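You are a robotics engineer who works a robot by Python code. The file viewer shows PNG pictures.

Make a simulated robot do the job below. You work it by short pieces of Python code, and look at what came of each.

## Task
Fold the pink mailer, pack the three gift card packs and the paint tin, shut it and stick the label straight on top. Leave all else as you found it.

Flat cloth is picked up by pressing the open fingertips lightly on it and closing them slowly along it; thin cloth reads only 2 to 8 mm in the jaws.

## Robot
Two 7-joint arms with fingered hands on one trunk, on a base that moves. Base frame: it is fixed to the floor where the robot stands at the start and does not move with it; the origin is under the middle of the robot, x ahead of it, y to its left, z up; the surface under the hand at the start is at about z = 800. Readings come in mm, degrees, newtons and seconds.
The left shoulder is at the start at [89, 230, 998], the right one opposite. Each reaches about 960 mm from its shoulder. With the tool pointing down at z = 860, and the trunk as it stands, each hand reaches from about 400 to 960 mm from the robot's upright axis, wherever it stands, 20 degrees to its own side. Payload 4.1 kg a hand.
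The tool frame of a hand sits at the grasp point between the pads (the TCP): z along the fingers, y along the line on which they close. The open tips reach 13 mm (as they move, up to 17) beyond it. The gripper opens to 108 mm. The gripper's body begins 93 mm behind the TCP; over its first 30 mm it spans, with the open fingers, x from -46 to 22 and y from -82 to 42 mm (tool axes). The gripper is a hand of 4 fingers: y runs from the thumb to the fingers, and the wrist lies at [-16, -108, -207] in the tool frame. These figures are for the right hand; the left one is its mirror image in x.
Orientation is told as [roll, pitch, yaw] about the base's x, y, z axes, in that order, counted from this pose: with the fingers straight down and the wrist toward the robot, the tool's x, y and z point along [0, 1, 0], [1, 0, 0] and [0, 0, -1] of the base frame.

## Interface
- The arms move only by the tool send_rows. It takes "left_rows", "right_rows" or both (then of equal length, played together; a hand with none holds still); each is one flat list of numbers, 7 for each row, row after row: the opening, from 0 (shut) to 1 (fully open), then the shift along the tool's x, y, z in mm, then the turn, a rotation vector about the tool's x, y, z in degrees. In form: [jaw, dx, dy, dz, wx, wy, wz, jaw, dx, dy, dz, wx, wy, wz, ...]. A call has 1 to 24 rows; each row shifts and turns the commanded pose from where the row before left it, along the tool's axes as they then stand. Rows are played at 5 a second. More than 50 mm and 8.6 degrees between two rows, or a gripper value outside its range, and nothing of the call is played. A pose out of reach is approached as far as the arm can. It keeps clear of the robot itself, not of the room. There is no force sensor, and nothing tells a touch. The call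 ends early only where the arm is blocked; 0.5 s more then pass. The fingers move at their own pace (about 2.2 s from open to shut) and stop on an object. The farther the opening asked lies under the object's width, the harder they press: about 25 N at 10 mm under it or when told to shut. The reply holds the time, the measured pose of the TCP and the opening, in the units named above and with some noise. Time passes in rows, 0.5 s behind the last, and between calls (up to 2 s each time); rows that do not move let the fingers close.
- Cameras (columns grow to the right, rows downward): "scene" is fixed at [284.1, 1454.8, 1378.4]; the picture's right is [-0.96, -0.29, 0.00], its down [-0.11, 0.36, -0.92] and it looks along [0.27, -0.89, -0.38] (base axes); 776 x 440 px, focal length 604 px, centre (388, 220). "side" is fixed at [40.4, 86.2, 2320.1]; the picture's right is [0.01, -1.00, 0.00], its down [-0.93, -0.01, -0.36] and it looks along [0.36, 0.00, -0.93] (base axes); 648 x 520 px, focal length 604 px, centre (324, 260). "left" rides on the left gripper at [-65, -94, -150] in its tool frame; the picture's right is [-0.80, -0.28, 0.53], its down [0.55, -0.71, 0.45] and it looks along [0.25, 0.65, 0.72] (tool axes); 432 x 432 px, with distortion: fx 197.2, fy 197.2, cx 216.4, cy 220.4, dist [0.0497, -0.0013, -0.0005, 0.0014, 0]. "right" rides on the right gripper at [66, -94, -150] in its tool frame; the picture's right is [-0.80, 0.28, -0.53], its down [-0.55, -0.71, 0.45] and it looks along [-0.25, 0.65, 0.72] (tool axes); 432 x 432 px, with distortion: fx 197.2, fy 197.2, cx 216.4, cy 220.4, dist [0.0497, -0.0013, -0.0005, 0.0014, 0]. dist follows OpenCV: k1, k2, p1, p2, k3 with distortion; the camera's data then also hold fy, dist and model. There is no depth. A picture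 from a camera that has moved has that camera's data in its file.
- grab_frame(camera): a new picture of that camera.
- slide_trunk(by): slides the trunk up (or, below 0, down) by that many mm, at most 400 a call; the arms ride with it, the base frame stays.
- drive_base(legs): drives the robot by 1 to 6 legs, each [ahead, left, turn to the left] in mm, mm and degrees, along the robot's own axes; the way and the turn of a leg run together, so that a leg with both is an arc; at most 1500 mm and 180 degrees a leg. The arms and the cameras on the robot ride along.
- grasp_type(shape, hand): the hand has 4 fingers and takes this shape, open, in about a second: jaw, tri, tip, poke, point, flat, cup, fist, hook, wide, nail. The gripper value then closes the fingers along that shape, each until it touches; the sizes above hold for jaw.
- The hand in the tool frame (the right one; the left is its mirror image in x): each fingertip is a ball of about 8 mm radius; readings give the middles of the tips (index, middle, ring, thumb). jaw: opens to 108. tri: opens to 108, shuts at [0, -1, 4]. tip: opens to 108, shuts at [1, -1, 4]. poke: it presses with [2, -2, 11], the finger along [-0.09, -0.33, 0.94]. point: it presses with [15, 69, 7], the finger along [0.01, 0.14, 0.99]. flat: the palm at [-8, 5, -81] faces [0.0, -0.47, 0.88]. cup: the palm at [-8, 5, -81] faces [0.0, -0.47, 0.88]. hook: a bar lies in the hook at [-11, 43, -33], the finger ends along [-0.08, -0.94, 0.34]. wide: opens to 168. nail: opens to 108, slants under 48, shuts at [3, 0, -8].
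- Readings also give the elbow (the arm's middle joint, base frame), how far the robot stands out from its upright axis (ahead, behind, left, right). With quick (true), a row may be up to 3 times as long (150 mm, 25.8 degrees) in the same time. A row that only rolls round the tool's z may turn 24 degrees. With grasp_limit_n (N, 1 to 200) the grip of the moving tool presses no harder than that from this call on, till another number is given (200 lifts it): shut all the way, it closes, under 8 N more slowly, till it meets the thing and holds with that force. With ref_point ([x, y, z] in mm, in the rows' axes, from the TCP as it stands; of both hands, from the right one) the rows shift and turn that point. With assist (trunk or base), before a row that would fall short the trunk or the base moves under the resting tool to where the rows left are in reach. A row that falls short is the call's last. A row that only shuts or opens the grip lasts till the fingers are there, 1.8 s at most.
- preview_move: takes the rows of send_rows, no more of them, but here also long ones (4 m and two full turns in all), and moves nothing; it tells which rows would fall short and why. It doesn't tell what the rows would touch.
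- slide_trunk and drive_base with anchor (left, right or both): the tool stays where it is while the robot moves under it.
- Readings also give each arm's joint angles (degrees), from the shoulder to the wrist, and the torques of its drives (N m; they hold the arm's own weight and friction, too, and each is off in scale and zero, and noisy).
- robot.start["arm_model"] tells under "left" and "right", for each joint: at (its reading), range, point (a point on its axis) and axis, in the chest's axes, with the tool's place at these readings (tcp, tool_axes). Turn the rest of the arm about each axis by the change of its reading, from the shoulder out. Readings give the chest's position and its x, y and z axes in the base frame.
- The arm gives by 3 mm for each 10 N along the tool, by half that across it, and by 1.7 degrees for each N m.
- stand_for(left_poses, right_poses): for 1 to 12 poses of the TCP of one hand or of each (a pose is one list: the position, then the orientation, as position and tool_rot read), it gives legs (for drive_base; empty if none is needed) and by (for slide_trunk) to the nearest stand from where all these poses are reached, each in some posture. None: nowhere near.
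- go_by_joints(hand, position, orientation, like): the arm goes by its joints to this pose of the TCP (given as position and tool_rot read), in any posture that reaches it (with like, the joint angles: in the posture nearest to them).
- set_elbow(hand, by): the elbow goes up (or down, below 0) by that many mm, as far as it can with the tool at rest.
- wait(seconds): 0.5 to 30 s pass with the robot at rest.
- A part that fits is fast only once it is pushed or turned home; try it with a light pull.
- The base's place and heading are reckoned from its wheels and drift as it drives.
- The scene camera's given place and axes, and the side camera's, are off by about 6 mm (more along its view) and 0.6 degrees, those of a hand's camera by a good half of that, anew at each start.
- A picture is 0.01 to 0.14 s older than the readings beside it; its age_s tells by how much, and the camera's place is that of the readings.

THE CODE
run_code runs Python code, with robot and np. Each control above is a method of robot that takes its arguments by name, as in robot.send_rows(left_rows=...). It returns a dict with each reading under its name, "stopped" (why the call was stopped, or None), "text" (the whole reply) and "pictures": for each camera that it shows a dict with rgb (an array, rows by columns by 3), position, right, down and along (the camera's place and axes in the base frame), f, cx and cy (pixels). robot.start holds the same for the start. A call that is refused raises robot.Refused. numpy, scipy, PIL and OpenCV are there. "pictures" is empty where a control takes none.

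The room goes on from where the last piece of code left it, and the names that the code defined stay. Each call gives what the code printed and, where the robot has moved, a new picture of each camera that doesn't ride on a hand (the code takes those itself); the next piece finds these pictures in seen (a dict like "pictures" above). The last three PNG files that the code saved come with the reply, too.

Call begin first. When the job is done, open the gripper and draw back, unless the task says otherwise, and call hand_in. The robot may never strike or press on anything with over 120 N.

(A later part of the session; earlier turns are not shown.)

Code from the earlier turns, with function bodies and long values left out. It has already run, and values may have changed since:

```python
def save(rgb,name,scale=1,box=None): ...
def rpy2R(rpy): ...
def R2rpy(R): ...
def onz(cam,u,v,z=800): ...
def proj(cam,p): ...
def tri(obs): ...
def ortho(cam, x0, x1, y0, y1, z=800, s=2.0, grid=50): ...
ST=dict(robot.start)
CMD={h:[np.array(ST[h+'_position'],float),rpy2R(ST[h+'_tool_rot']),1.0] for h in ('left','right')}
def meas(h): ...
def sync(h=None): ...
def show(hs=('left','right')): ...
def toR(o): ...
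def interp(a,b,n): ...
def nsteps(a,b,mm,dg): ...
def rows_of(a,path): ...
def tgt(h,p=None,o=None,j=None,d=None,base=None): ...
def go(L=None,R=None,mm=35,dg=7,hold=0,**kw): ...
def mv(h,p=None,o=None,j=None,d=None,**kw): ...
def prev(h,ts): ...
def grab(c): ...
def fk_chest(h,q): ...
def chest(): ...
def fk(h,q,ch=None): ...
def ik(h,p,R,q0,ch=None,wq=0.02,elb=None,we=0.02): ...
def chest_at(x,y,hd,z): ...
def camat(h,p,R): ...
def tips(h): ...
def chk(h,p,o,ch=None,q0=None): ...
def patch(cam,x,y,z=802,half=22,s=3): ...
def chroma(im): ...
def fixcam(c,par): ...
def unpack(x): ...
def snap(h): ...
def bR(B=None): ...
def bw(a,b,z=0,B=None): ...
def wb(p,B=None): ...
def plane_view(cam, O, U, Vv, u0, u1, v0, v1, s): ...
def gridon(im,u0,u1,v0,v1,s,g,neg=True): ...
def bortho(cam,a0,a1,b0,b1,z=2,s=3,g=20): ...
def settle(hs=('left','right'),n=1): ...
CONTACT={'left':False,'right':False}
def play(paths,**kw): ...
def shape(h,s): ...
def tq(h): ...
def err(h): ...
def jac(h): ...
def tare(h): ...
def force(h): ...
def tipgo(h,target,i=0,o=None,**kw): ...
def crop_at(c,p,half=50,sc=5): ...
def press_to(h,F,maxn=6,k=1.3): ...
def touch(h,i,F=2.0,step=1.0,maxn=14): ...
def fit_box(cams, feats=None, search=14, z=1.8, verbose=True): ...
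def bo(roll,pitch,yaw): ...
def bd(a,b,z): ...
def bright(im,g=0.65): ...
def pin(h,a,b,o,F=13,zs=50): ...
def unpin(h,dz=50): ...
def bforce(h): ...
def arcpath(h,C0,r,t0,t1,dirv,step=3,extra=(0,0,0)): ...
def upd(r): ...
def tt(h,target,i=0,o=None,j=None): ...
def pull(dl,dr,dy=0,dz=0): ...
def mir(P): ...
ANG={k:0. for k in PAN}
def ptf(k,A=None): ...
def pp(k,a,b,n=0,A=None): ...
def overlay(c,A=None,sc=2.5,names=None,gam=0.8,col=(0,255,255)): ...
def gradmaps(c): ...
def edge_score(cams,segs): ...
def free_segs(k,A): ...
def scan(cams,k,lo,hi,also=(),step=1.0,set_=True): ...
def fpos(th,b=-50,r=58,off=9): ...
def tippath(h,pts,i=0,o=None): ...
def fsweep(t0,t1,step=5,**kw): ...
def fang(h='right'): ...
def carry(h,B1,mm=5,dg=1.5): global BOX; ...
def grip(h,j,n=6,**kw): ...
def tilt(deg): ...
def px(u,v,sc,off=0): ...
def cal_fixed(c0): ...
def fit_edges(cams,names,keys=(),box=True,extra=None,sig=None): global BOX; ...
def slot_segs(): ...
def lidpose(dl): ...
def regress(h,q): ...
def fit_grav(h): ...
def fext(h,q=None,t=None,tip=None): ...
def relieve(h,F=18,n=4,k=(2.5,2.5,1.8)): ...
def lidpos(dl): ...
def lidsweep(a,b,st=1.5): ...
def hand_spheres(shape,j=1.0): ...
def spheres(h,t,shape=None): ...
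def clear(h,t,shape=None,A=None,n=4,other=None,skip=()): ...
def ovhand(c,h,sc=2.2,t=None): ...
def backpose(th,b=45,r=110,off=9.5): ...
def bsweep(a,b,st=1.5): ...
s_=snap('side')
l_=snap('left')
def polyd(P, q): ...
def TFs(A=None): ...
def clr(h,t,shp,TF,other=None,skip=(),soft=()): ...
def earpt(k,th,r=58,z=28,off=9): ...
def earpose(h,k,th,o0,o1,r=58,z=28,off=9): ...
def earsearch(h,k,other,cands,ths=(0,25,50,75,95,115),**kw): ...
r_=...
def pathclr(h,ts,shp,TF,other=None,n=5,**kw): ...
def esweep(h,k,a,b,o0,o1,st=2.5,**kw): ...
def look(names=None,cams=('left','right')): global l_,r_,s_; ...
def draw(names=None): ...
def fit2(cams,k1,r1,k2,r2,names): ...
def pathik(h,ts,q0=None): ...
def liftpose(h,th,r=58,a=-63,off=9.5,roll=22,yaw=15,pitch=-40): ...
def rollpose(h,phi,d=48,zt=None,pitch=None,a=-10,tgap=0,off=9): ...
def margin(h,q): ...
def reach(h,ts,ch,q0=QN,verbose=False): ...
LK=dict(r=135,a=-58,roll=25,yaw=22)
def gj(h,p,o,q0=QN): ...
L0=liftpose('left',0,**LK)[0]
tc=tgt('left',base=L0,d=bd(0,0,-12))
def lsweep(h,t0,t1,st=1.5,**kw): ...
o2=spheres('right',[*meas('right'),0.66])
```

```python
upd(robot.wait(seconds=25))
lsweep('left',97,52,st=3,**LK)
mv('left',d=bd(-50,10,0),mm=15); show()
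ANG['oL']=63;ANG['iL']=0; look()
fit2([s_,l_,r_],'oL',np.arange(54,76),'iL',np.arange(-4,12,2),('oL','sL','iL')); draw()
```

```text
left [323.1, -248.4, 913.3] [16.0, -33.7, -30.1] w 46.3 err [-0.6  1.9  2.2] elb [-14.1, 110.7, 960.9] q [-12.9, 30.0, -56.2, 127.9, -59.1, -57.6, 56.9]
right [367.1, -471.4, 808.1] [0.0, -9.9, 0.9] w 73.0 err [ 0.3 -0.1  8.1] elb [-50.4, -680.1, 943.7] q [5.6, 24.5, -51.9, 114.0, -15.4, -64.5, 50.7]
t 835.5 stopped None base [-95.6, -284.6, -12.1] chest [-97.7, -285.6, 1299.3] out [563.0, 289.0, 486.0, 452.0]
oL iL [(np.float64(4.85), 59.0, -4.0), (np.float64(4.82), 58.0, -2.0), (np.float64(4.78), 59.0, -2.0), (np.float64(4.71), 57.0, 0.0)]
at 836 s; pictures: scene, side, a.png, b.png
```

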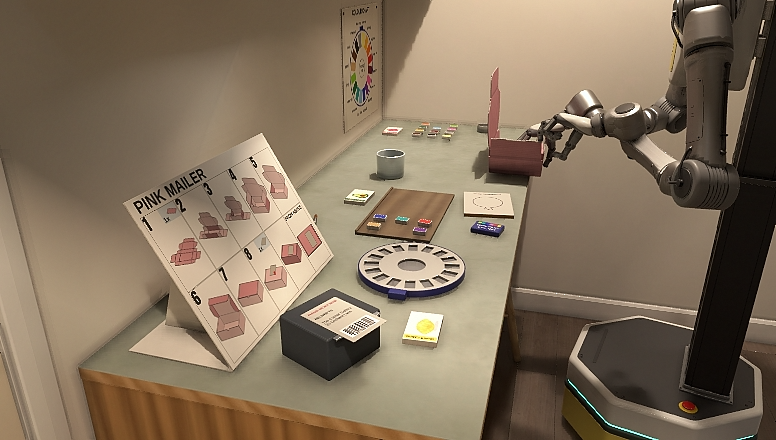

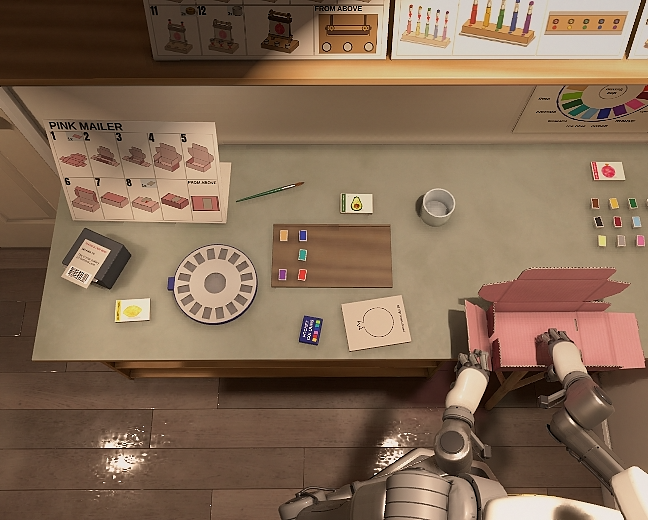

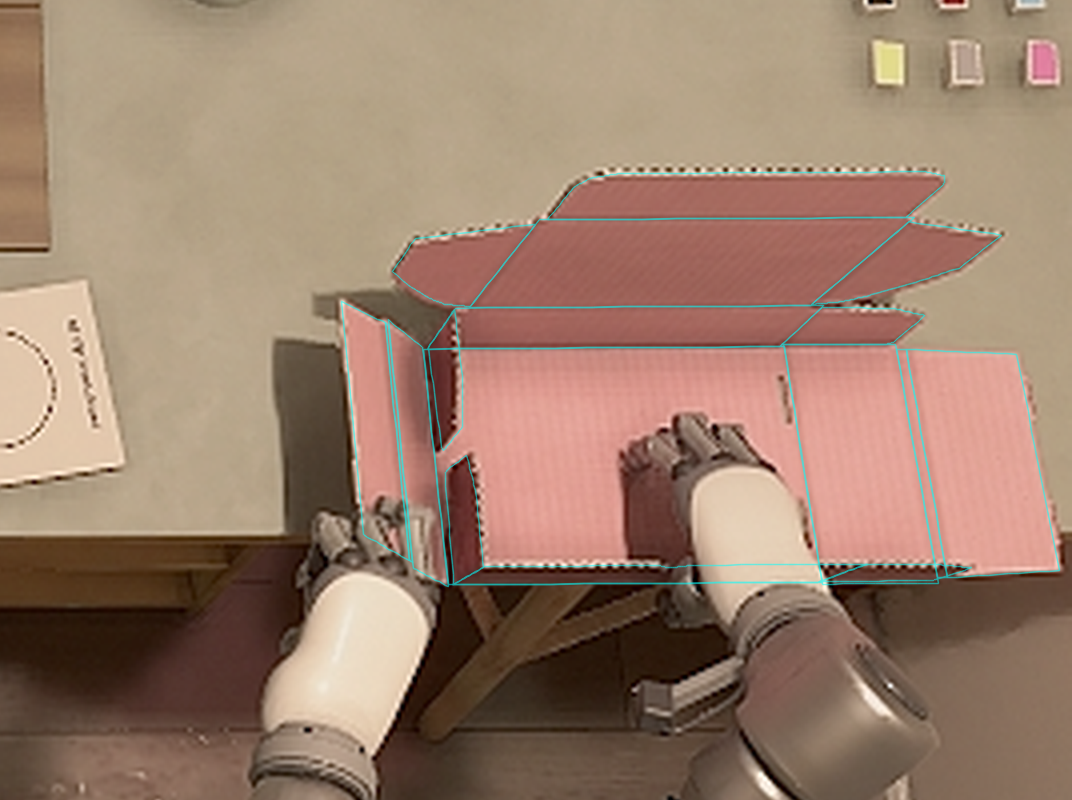

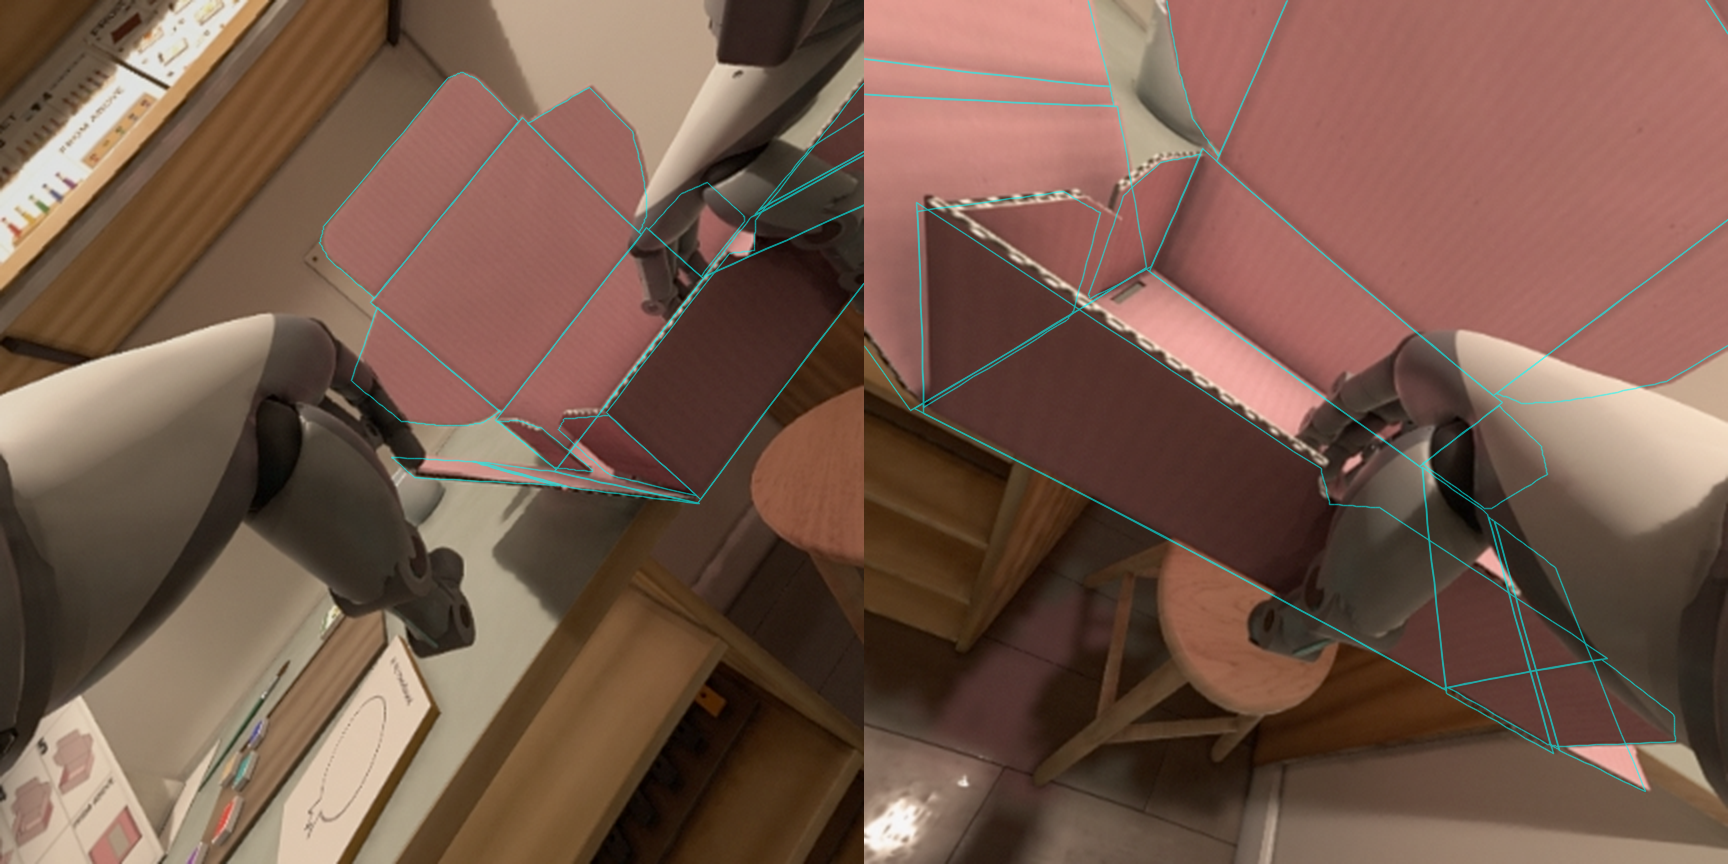

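```python
ANG['oL']=57;ANG['iL']=0
def prepose(h,th,r=128,off=9,a=-10):
    s=1 if h=='left' else -1; k='oL' if h=='left' else 'oR'
    A=dict(ANG);A[k]=th
    f=wb(pp(k,0,s*(118.5+r),-off,A)); fb,fz=s*f[1],f[2]
    pt=np.interp(th,[55,90],[57,45]); w=74
    tb,tz=fb+w*np.cos(np.radians(pt)),fz-w*np.sin(np.radians(pt))
    R=rpy2R(bo(0,-pt,-90*s)); c=bw(a,s*(tb+fb)/2,(tz+fz)/2)-R[:,2]*3.5
    return [c,R,(w/2-8)/54],A
mv('left',d=bd(-15,15,15),mm=15)
P0=prepose('left',55,off=14)[0]
ta=tgt('left',bw(-100,290,150),bo(0,-35,-45)); tb=tgt('left',base=P0,d=bd(0,75,25)); 
print(pathclr('left',[CMD['left'],ta,tb,P0],'jaw',TFs(),o2))
print([(round(c[0]),c[1],c[2]) for c in [clr('left',t,'jaw',TFs(A),o2,skip=[('iL',n) for n in ('iT','mT','rT')]) for t,A in [prepose('left',x) for x in (55,65,75,90)]]])
print(pathik('left',[ta,tb,P0,rollpose('left',0)[0],rollpose('left',90)[0],rollpose('left',180)[0]]))
go(L=ta); show(); shape('left','jaw'); go(L=tb); grip('left',P0[2]); show(); print(ST['left_fingertips'])
```

```text
[(10, 'iL', 'iT'), (52, 'table', 'tT'), (9, 'iL', 'rT')]
[(1, 'iL', 'iDIP'), (3, 'iL', 'iDIP'), (6, 'iL', 'iDIP'), (9, 'iL', 'iDIP')]
[([-25, 56, -35, 136, -41, -18, 70], 0.0, [-34, 257, 1091]), ([2, 51, -36, 84, -20, 63, 54], 0.0, [117, 205, 1043]), ([6, 43, -41, 82, -24, 57, 54], 0.0, [132, 163, 1010]), ([15, 48, -49, 96, -33, 35, 69], 0.0, [184, 168, 1040]), ([31, 48, -68, 95, -43, 20, 85], 0.0, [265, 136, 1077]), ([50, 45, -76, 93, -100, 36, 153], 0.0, [346, 81, 1140])]
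left [302.8, -164.8, 952.7] [0.1, -34.7, -43.7] w 46.3 err [0.5 0.3 2.7] elb [-19.1, 261.5, 1104.1] q [-24.2, 59.4, -35.8, 135.5, -47.0, -18.6, 78.0]
right [367.0, -471.1, 807.9] [-0.1, -9.9, 0.8] w 73.1 err [0.2 0.2 7.9] elb [-48.8, -676.8, 942.2] q [5.6, 24.5, -51.8, 114.1, -15.4, -64.6, 50.7]
t 837.6 stopped None base [-95.6, -284.7, -12.1] chest [-97.4, -283.6, 1298.9] out [564.0, 289.0, 639.0, 451.0]
left [391.3, -150.2, 894.5] [0.7, -57.2, -89.0] w 57.8 err [-0.7  0.9  0.9] elb [98.2, 182.8, 1019.7] q [-0.7, 44.9, -26.6, 82.3, -30.2, 67.4, 60.6]
right [367.0, -472.3, 808.2] [0.0, -9.8, 0.8] w 73.4 err [ 0.2 -1.   8.2] elb [-48.8, -676.8, 942.2] q [5.6, 24.5, -51.8, 114.1, -15.4, -64.6, 50.7]
t 841.9 stopped None base [-95.6, -284.6, -12.1] chest [-94.3, -285.2, 1297.8] out [564.0, 289.0, 581.0, 451.0]
[[-8.7, 37.5, 5.1], [9.6, 37.1, 4.3], [27.9, 37.5, -0.4], [4.5, -37.3, 2.8]]
at 842 s; pictures: scene, side
```

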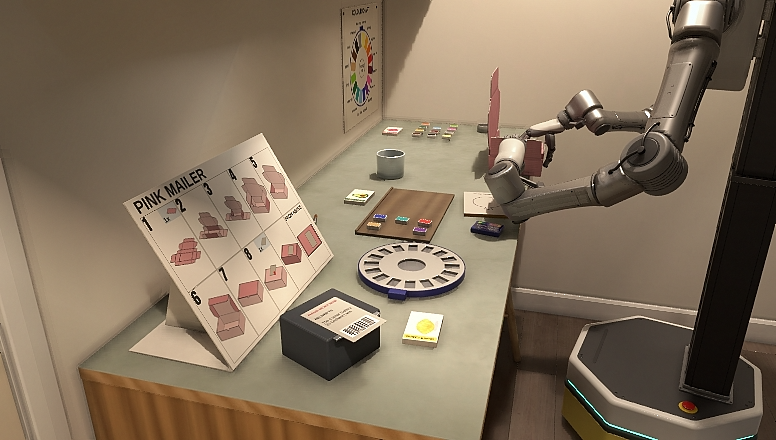

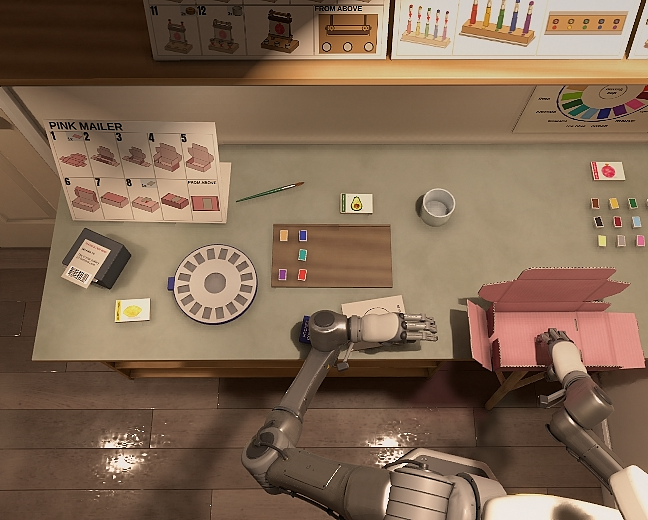

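```python
mv('left',[440,-60,1030],bo(0,-35,-90)); show()
gj('left',[440,-60,1030],bo(0,-35,-90),q0=[10,20,-5,108,91,-72,-54]); show()
print(pathik('left',[tb,P0,rollpose('left',0)[0],rollpose('left',90)[0],rollpose('left',180)[0]]))
```

```text
left [438.5, -61.7, 1031.1] [-0.1, -35.0, -88.1] w 57.8 err [-1.5 -1.7  1.1] elb [138.3, 273.9, 1169.1] q [3.5, 71.6, -20.5, 96.0, -33.6, 60.1, 83.8]
right [366.8, -472.5, 808.3] [0.0, -10.0, 0.8] w 73.4 err [-0.  -1.2  8.3] elb [-48.8, -676.8, 942.2] q [5.6, 24.6, -51.8, 114.2, -15.4, -64.7, 50.8]
t 844.1 stopped None base [-95.6, -284.6, -12.1] chest [-96.5, -284.7, 1299.4] out [564.0, 289.0, 672.0, 451.0]
[  4.  41.  20. 113. 112. -88. -53.] 0.0 [ 129.  179. 1020.]
left [440.3, -60.1, 1028.5] [0.1, -35.0, -88.5] w 57.9 err [0. 0. 0.] elb [123.4, 224.9, 1073.8] q [1.2, 52.4, 12.6, 112.0, 120.0, -76.1, -58.7]
right [366.7, -471.6, 808.1] [-0.1, -10.0, 0.7] w 73.4 err [-0.1 -0.3  8.1] elb [-51.1, -679.1, 946.3] q [5.6, 24.5, -51.8, 114.1, -15.5, -64.5, 50.8]
t 847.6 stopped None base [-95.6, -284.6, -12.1] chest [-96.6, -283.7, 1299.0] out [564.0, 289.0, 624.0, 451.0]
[([-4, 30, 7, 99, 123, -79, -83], 0.0, [65, 125, 966]), ([-1, 24, 0, 98, 116, -73, -84], 0.0, [74, 83, 947]), ([2, 22, -8, 114, 93, -65, -63], 0.0, [92, 64, 943]), ([7, 17, -19, 114, 70, -66, -49], 0.0, [117, 20, 936]), ([15, 16, -31, 112, 43, -83, -30], 0.0, [165, -7, 946])]
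at 848 s; pictures: scene, side
```

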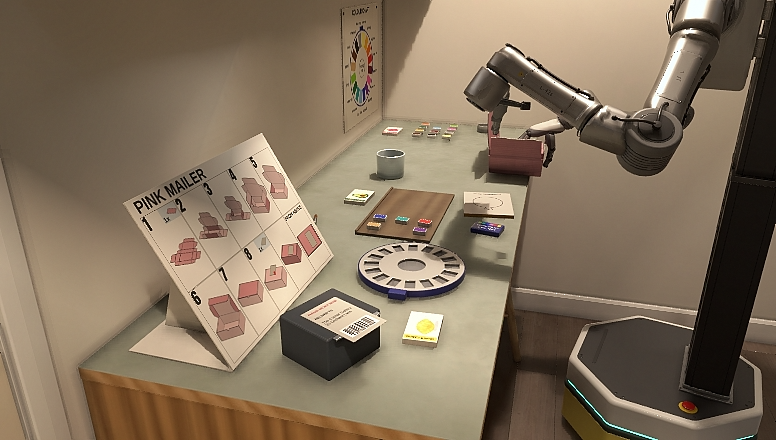

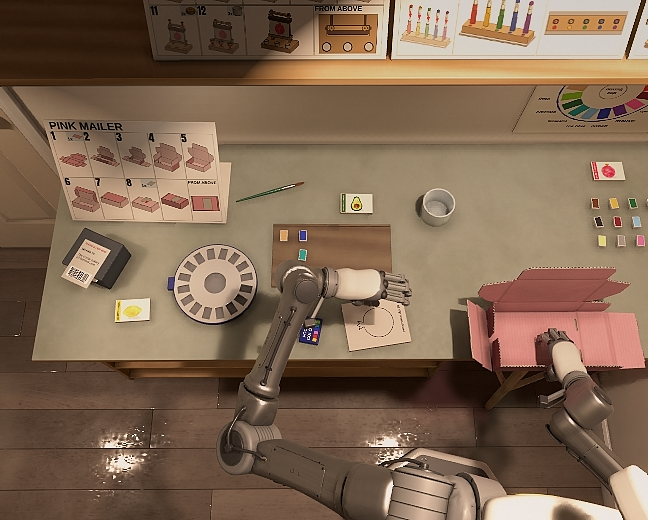

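```python
tb=tgt('left',base=P0,d=bd(0,50,25))
go(L=tb); go(L=P0,mm=10); show()
play({'left':[prepose('left',t)[0] for t in np.linspace(55,90,19)]})
def rsweep(h,t0,t1,st=2.5,**kw):
    n=int(np.ceil(abs(t1-t0)/st)); return play({h:[rollpose(h,t,**kw)[0] for t in np.linspace(t0,t1,n+1)[1:]]})
rsweep('left',0,60); show(); print(fext('left',tip=1),[np.round(wb(p),1) for p in tips('left')])
ANG['oL']=90;ANG['sL']=30;ANG['iL']=30; look()
```

```text
left [395.5, -224.4, 870.8] [0.2, -57.0, -88.6] w 57.9 err [1.5 1.7 2.2] elb [77.1, 84.6, 950.7] q [-1.5, 24.0, 0.7, 98.1, 116.6, -73.7, -84.8]
right [366.5, -471.7, 807.7] [0.0, -9.9, 0.8] w 73.7 err [-0.3 -0.4  7.7] elb [-51.1, -679.1, 946.3] q [5.6, 24.5, -51.9, 114.1, -15.4, -64.5, 50.7]
t 851.1 stopped None base [-95.6, -284.6, -12.1] chest [-97.5, -285.7, 1299.6] out [564.0, 289.0, 463.0, 452.0]
left [398.0, -340.3, 892.6] [0.3, -35.5, -88.7] w 58.1 err [ 0.7  1.9 -0.5] elb [130.8, 64.1, 955.7] q [6.9, 24.8, -20.5, 116.1, 78.9, -57.9, -50.1]
right [366.7, -471.8, 808.1] [0.0, -10.0, 0.8] w 73.4 err [-0.1 -0.5  8.1] elb [-51.1, -679.1, 946.3] q [5.6, 24.5, -51.9, 114.1, -15.4, -64.5, 50.7]
t 861.2 stopped None base [-95.6, -284.6, -12.1] chest [-97.4, -286.0, 1299.5] out [564.0, 289.0, 465.0, 452.0]
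[-0.3  3.4  2.6] [array([-17.4,  79.2, 110.3]), array([  0.8,  78.8, 111.7]), array([ 18.5,  81.8, 114.8]), array([ -4.5, 140.9,  68.7])]
at 861 s; pictures: scene, side, a.png, b.png
```

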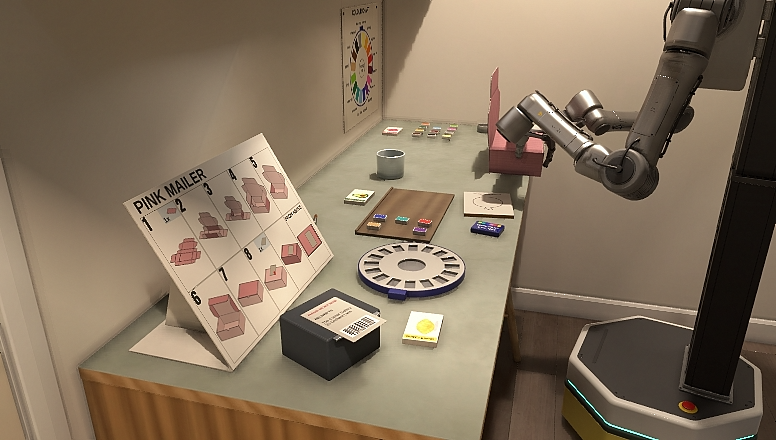

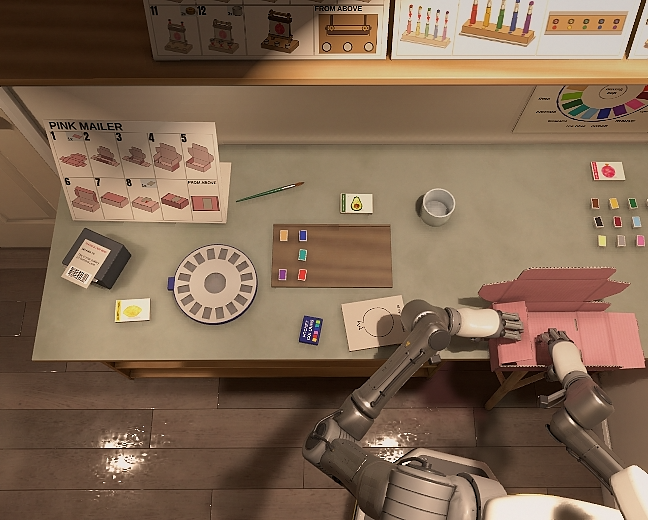

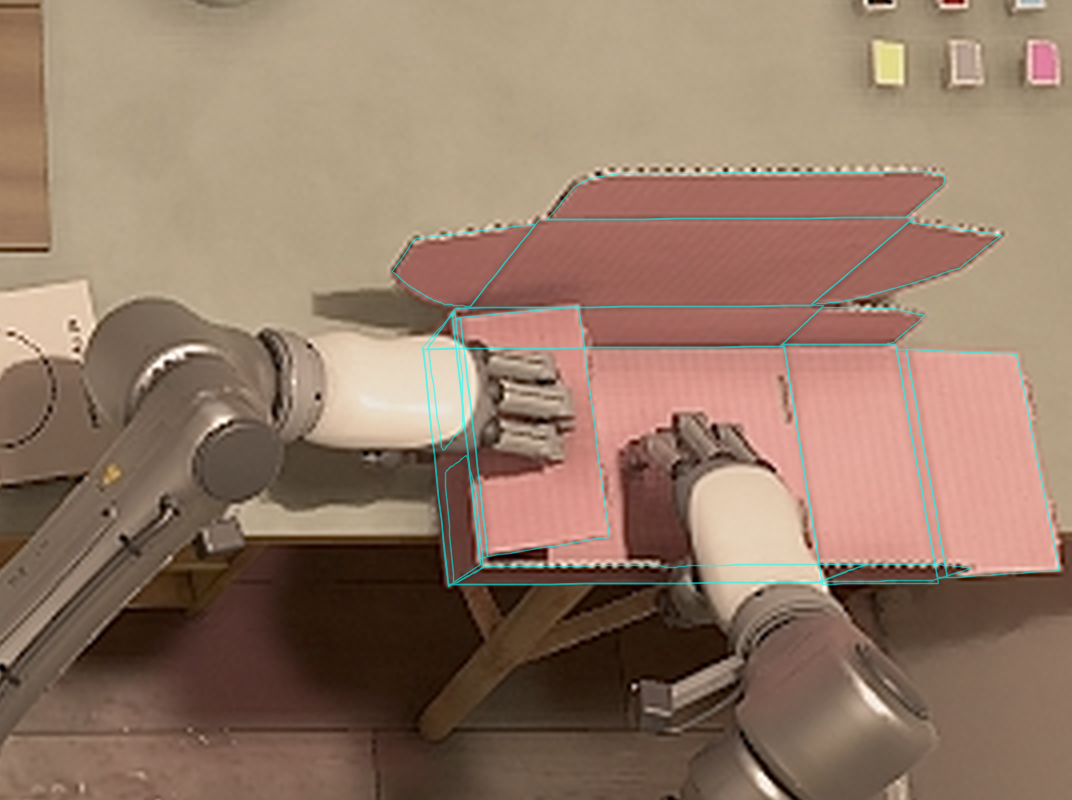

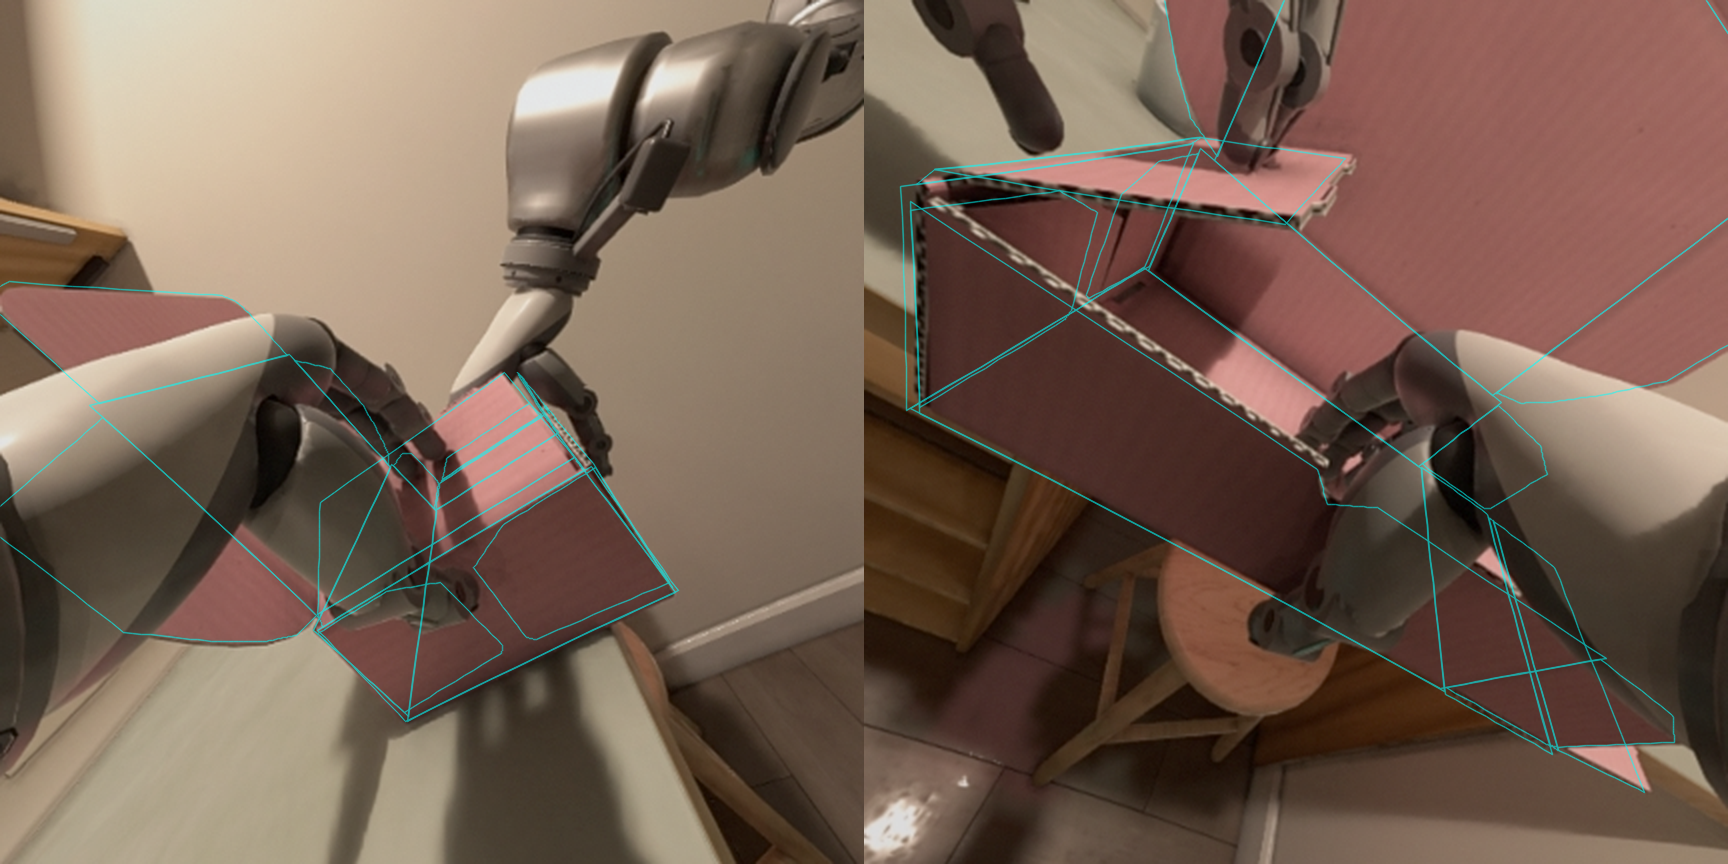

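```python
def rsweepq(h,t0,t1,st=2.5,**kw):
    n=int(np.ceil(abs(t1-t0)/st)); ts=[rollpose(h,t,**kw)[0] for t in np.linspace(t0,t1,n+1)[1:]]
    j=CMD[h][2]
    for i,t in enumerate(ts):
        if abs(t[2]-j)*108>=3.3 or (i==len(ts)-1 and abs(t[2]-j)*108>1.5): j=t[2]
        # keep thumb where planned
        t[0]=t[0]+t[1][:,1]*(j-t[2])*54; t[2]=j
    return play({h:ts})
rsweepq('left',60,100); print(fext('left',tip=1),[np.round(wb(p),1) for p in tips('left')])
rsweepq('left',100,140); show(); print(fext('left',tip=1),[np.round(wb(p),1) for p in tips('left')])
ANG['sL']=70;ANG['iL']=70; look()
```

```text
[0.2 0.4 2.3] [array([-19.2,  64.2,  78.3]), array([ 0. , 60.9, 80.1]), array([17.2, 66.8, 81.1]), array([ -7.7, 126.1,  51.4])]
left [397.7, -352.0, 849.8] [-0.2, 0.3, -88.5] w 39.8 err [ 0.2 -0.4  0.7] elb [204.9, 12.9, 971.5] q [19.7, 21.6, -37.4, 114.3, 46.1, -79.1, -22.1]
right [366.6, -471.6, 808.2] [0.1, -10.1, 1.0] w 73.4 err [-0.2 -0.3  8.2] elb [-51.1, -679.1, 946.3] q [5.6, 24.6, -51.9, 114.2, -15.4, -64.4, 50.7]
t 868.6 stopped None base [-95.6, -284.6, -12.1] chest [-97.2, -286.8, 1299.4] out [564.0, 289.0, 430.0, 452.0]
[-0.2 -1.2  2.8] [array([-19.5,  73.5,  45.5]), array([-0.2, 72. , 46.2]), array([18. , 72.6, 49.9]), array([ -7.9, 128.5,  46.6])]
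at 869 s; pictures: scene, side, a.png, b.png
```

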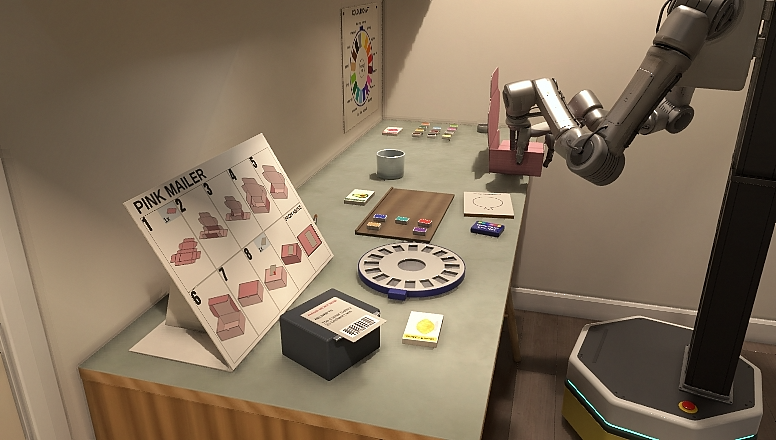

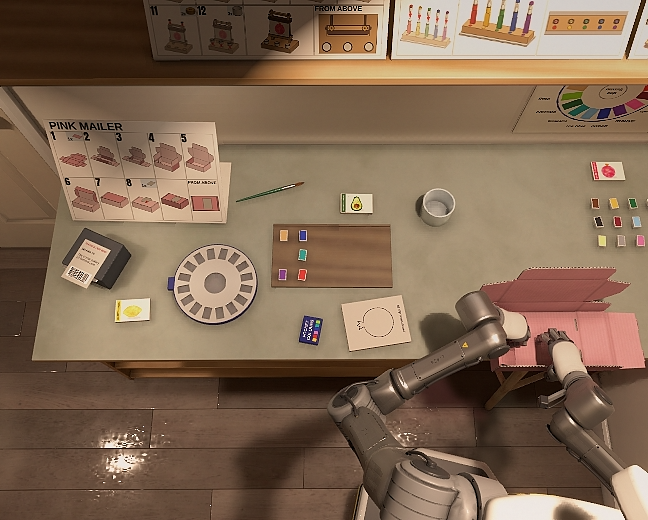

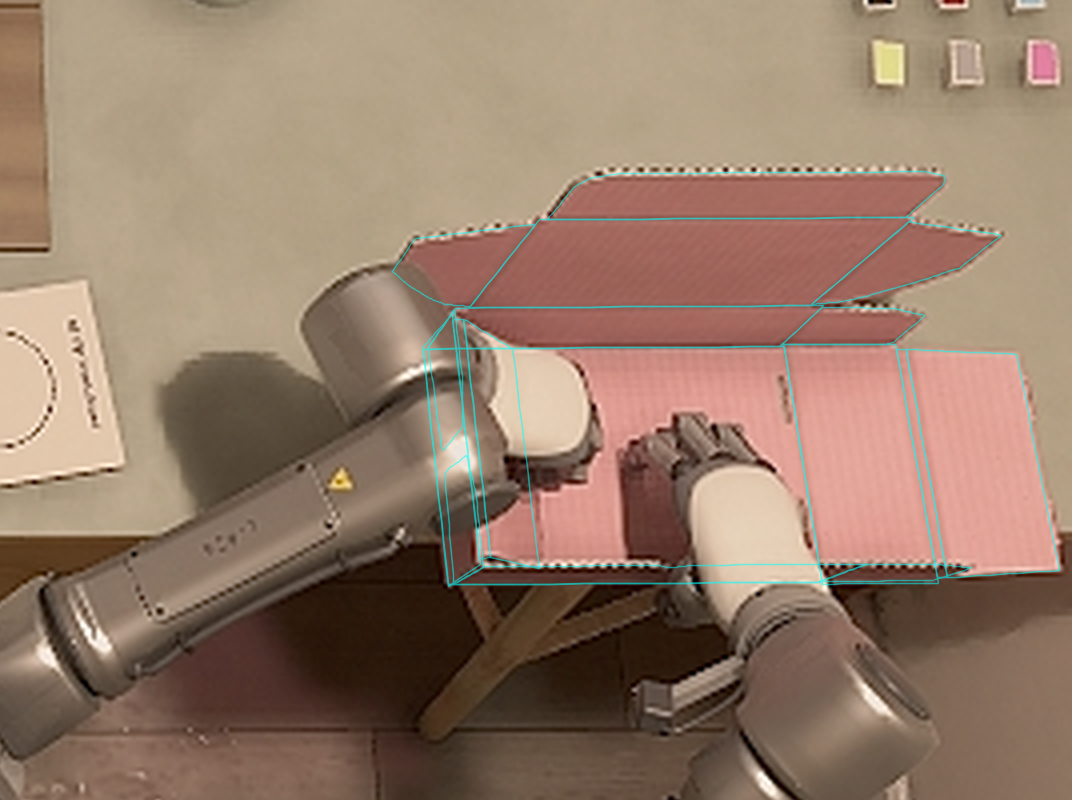

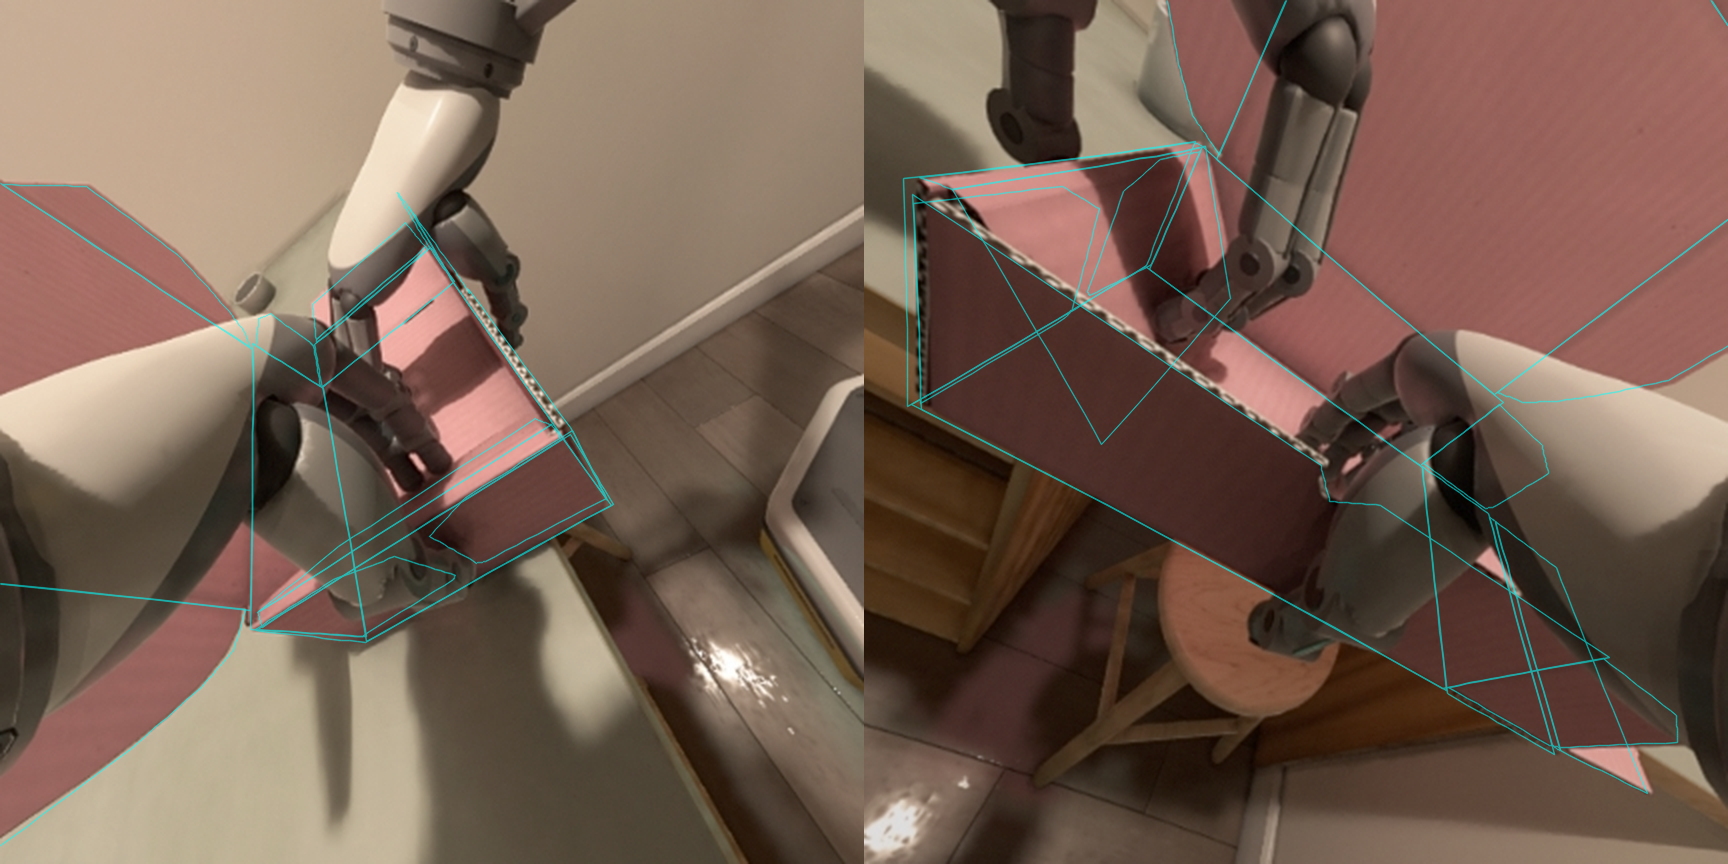

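```python
rsweepq('left',140,165,st=2); print(fext('left',tip=1),[np.round(wb(p),1) for p in tips('left')])
rsweepq('left',165,180,st=1.5); print(fext('left',tip=1),[np.round(wb(p),1) for p in tips('left')], ST['left_gripper_width'],CMD['left'][2])
ANG['sL']=90;ANG['iL']=90; look(); show()
save(l_['rgb'],'c.png',3)
```

```text
[-2.4 -3.9 10.6] [array([-19.1,  88.9,  31.8]), array([ 0.3, 88.8, 32.2]), array([18.6, 90. , 36. ]), array([ -8.8, 124.3,  33.2])]
[ -0.4 -10.2  23.4] [array([-19.3,  91.3,  31.5]), array([-0.5, 89.9, 33.8]), array([17.2, 91.4, 36.2]), array([ -9.6, 123.7,  34.2])] 23.2 0.0986375238221209
left [396.8, -342.3, 835.8] [0.3, -0.9, -88.7] w 23.2 err [-0.3 -4.8  5.9] elb [192.2, 23.8, 964.1] q [17.8, 23.0, -37.1, 113.7, 46.8, -76.0, -24.9]
right [366.4, -471.9, 808.0] [0.0, -10.1, 1.0] w 73.4 err [-0.4 -0.6  8. ] elb [-51.1, -679.1, 946.3] q [5.7, 24.5, -51.9, 114.0, -15.3, -64.3, 50.6]
t 874.2 stopped None base [-95.6, -284.6, -12.1] chest [-97.0, -287.1, 1299.6] out [564.0, 289.0, 440.0, 453.0]
at 874 s; pictures: scene, side, a.png, b.png, c.png
```

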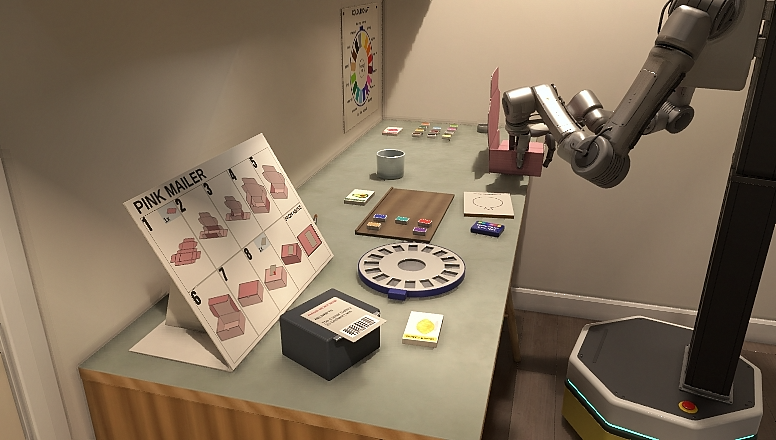

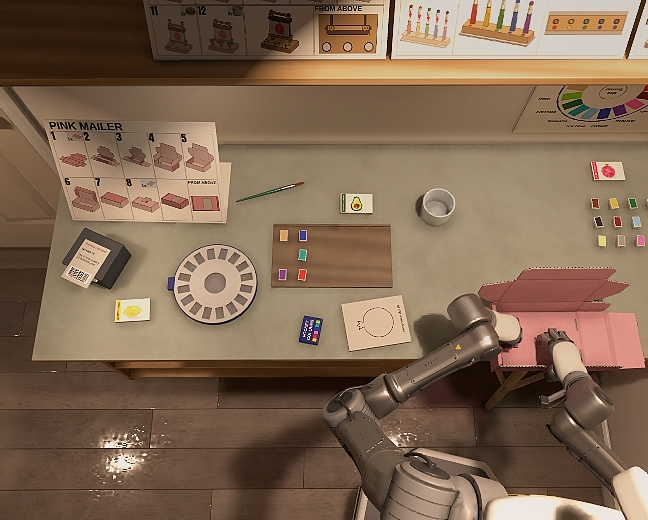

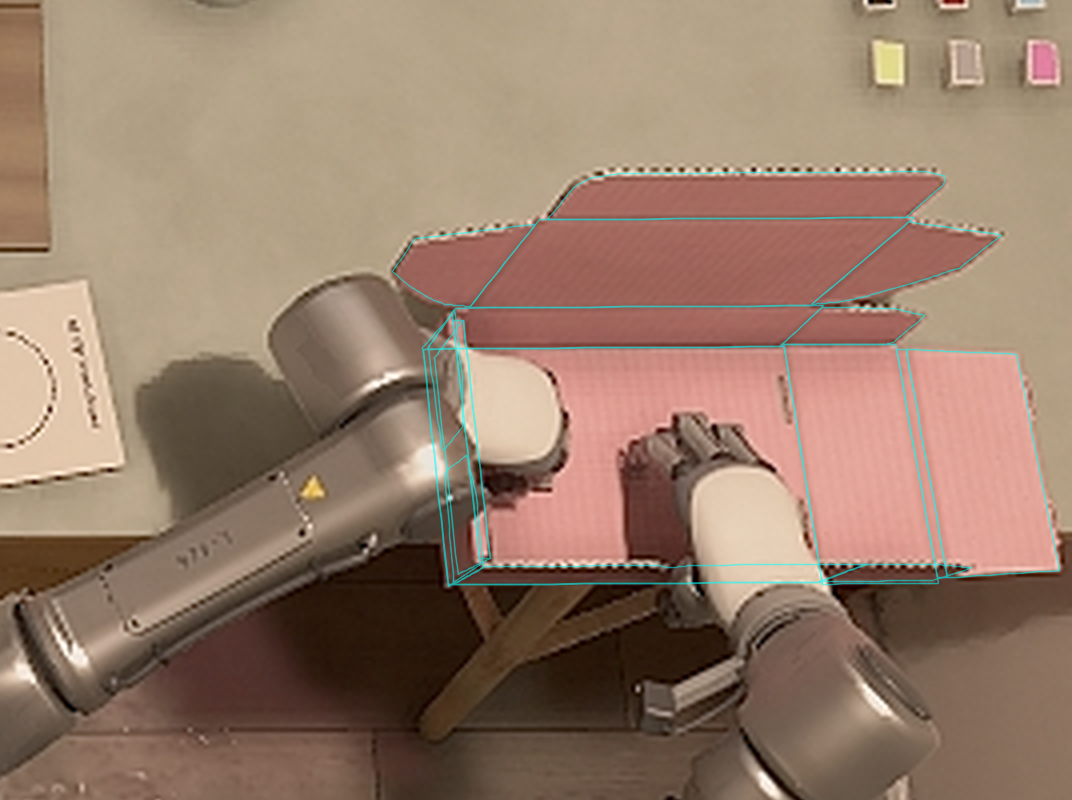

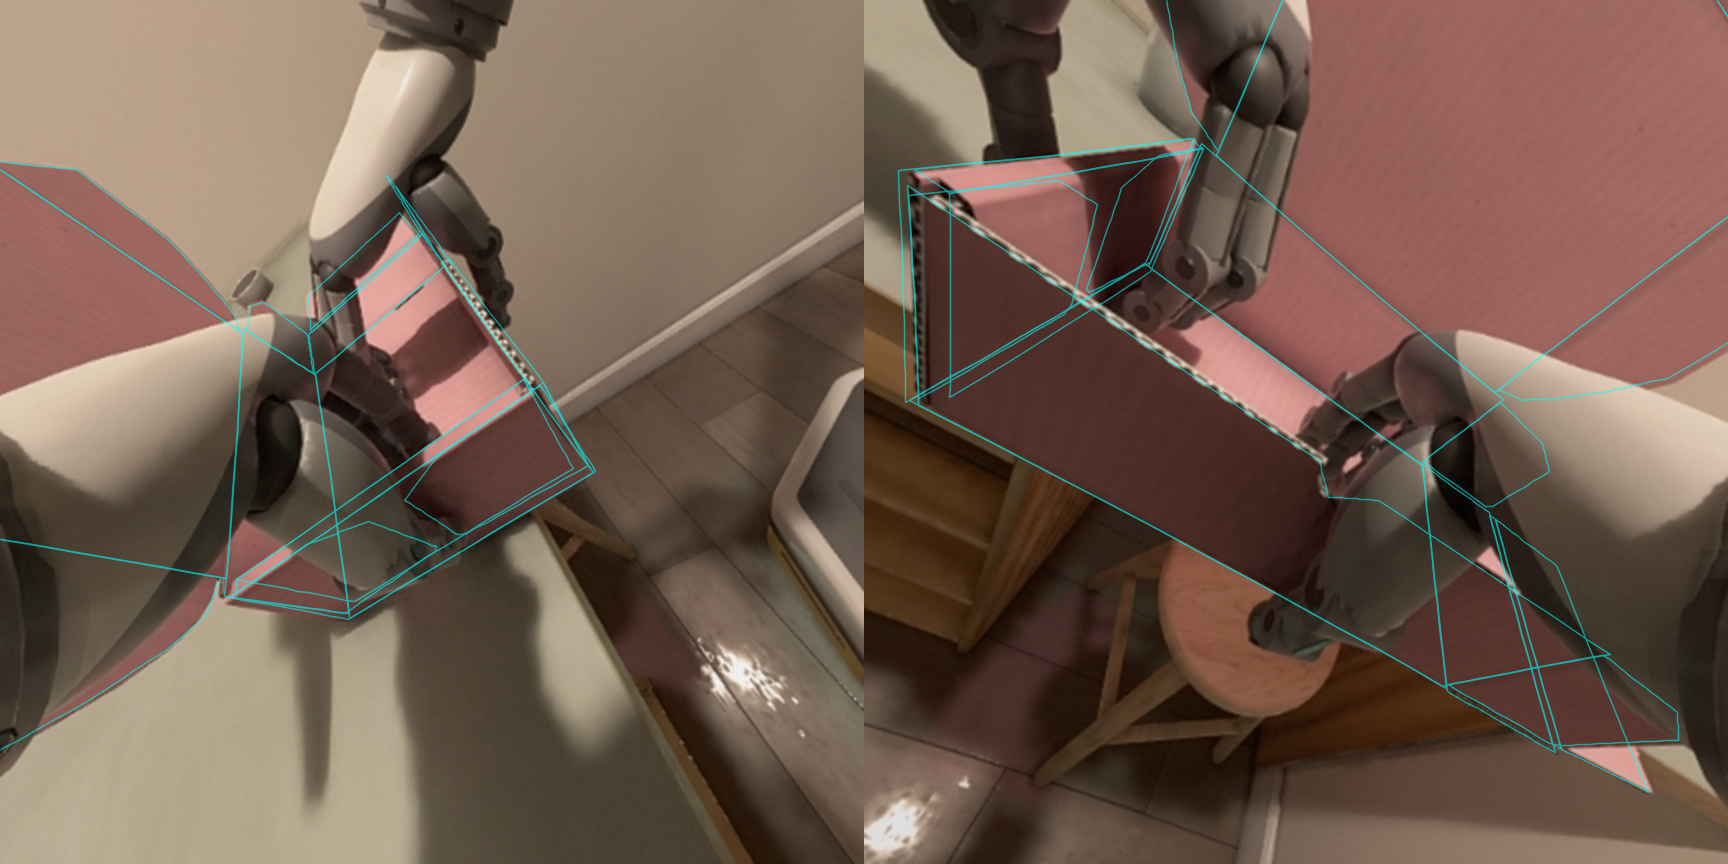

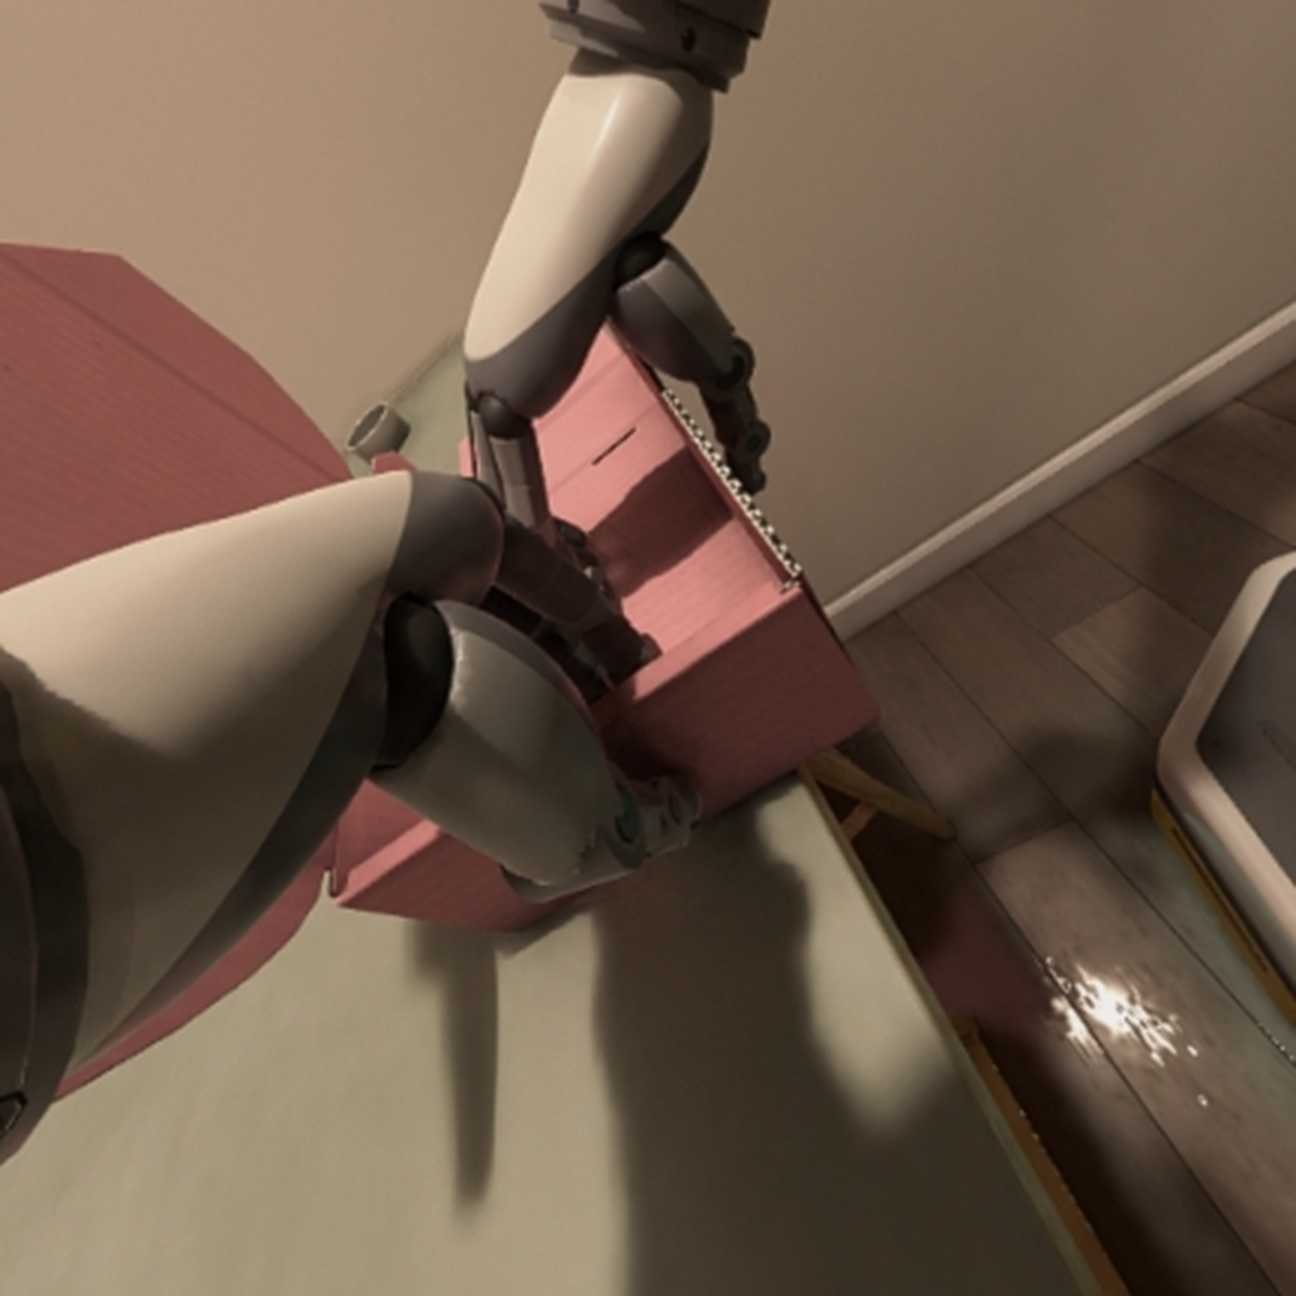

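```python
CONTACT['left']=True
def st_(h='left'): print('F',fext(h,tip=1),'w',ST[h+'_gripper_width'],[np.round(wb(p),1) for p in tips(h)])
for i in range(3):
    mv('left',d=bd(0,-1.2,2.5)); st_()
```

```text
F [-1.5 -8.6 18.9] w 22.8 [array([-18.9,  90.3,  32.1]), array([-1.3, 90.2, 33.4]), array([17.2, 91.5, 36.6]), array([-10.6, 123.7,  34.5])]
F [-1.5 -9.2  8.7] w 22.9 [array([-19.,  90.,  32.]), array([-1.4, 90. , 33.3]), array([17.1, 91.2, 36.4]), array([-10.7, 123.4,  34.6])]
F [-2.2 -5.9  6.6] w 22.1 [array([-19.3,  91.2,  32.3]), array([-1.4, 90. , 33.5]), array([17.1, 91.2, 36.5]), array([-11. , 123. ,  33.9])]
at 876 s; pictures: scene, side
```

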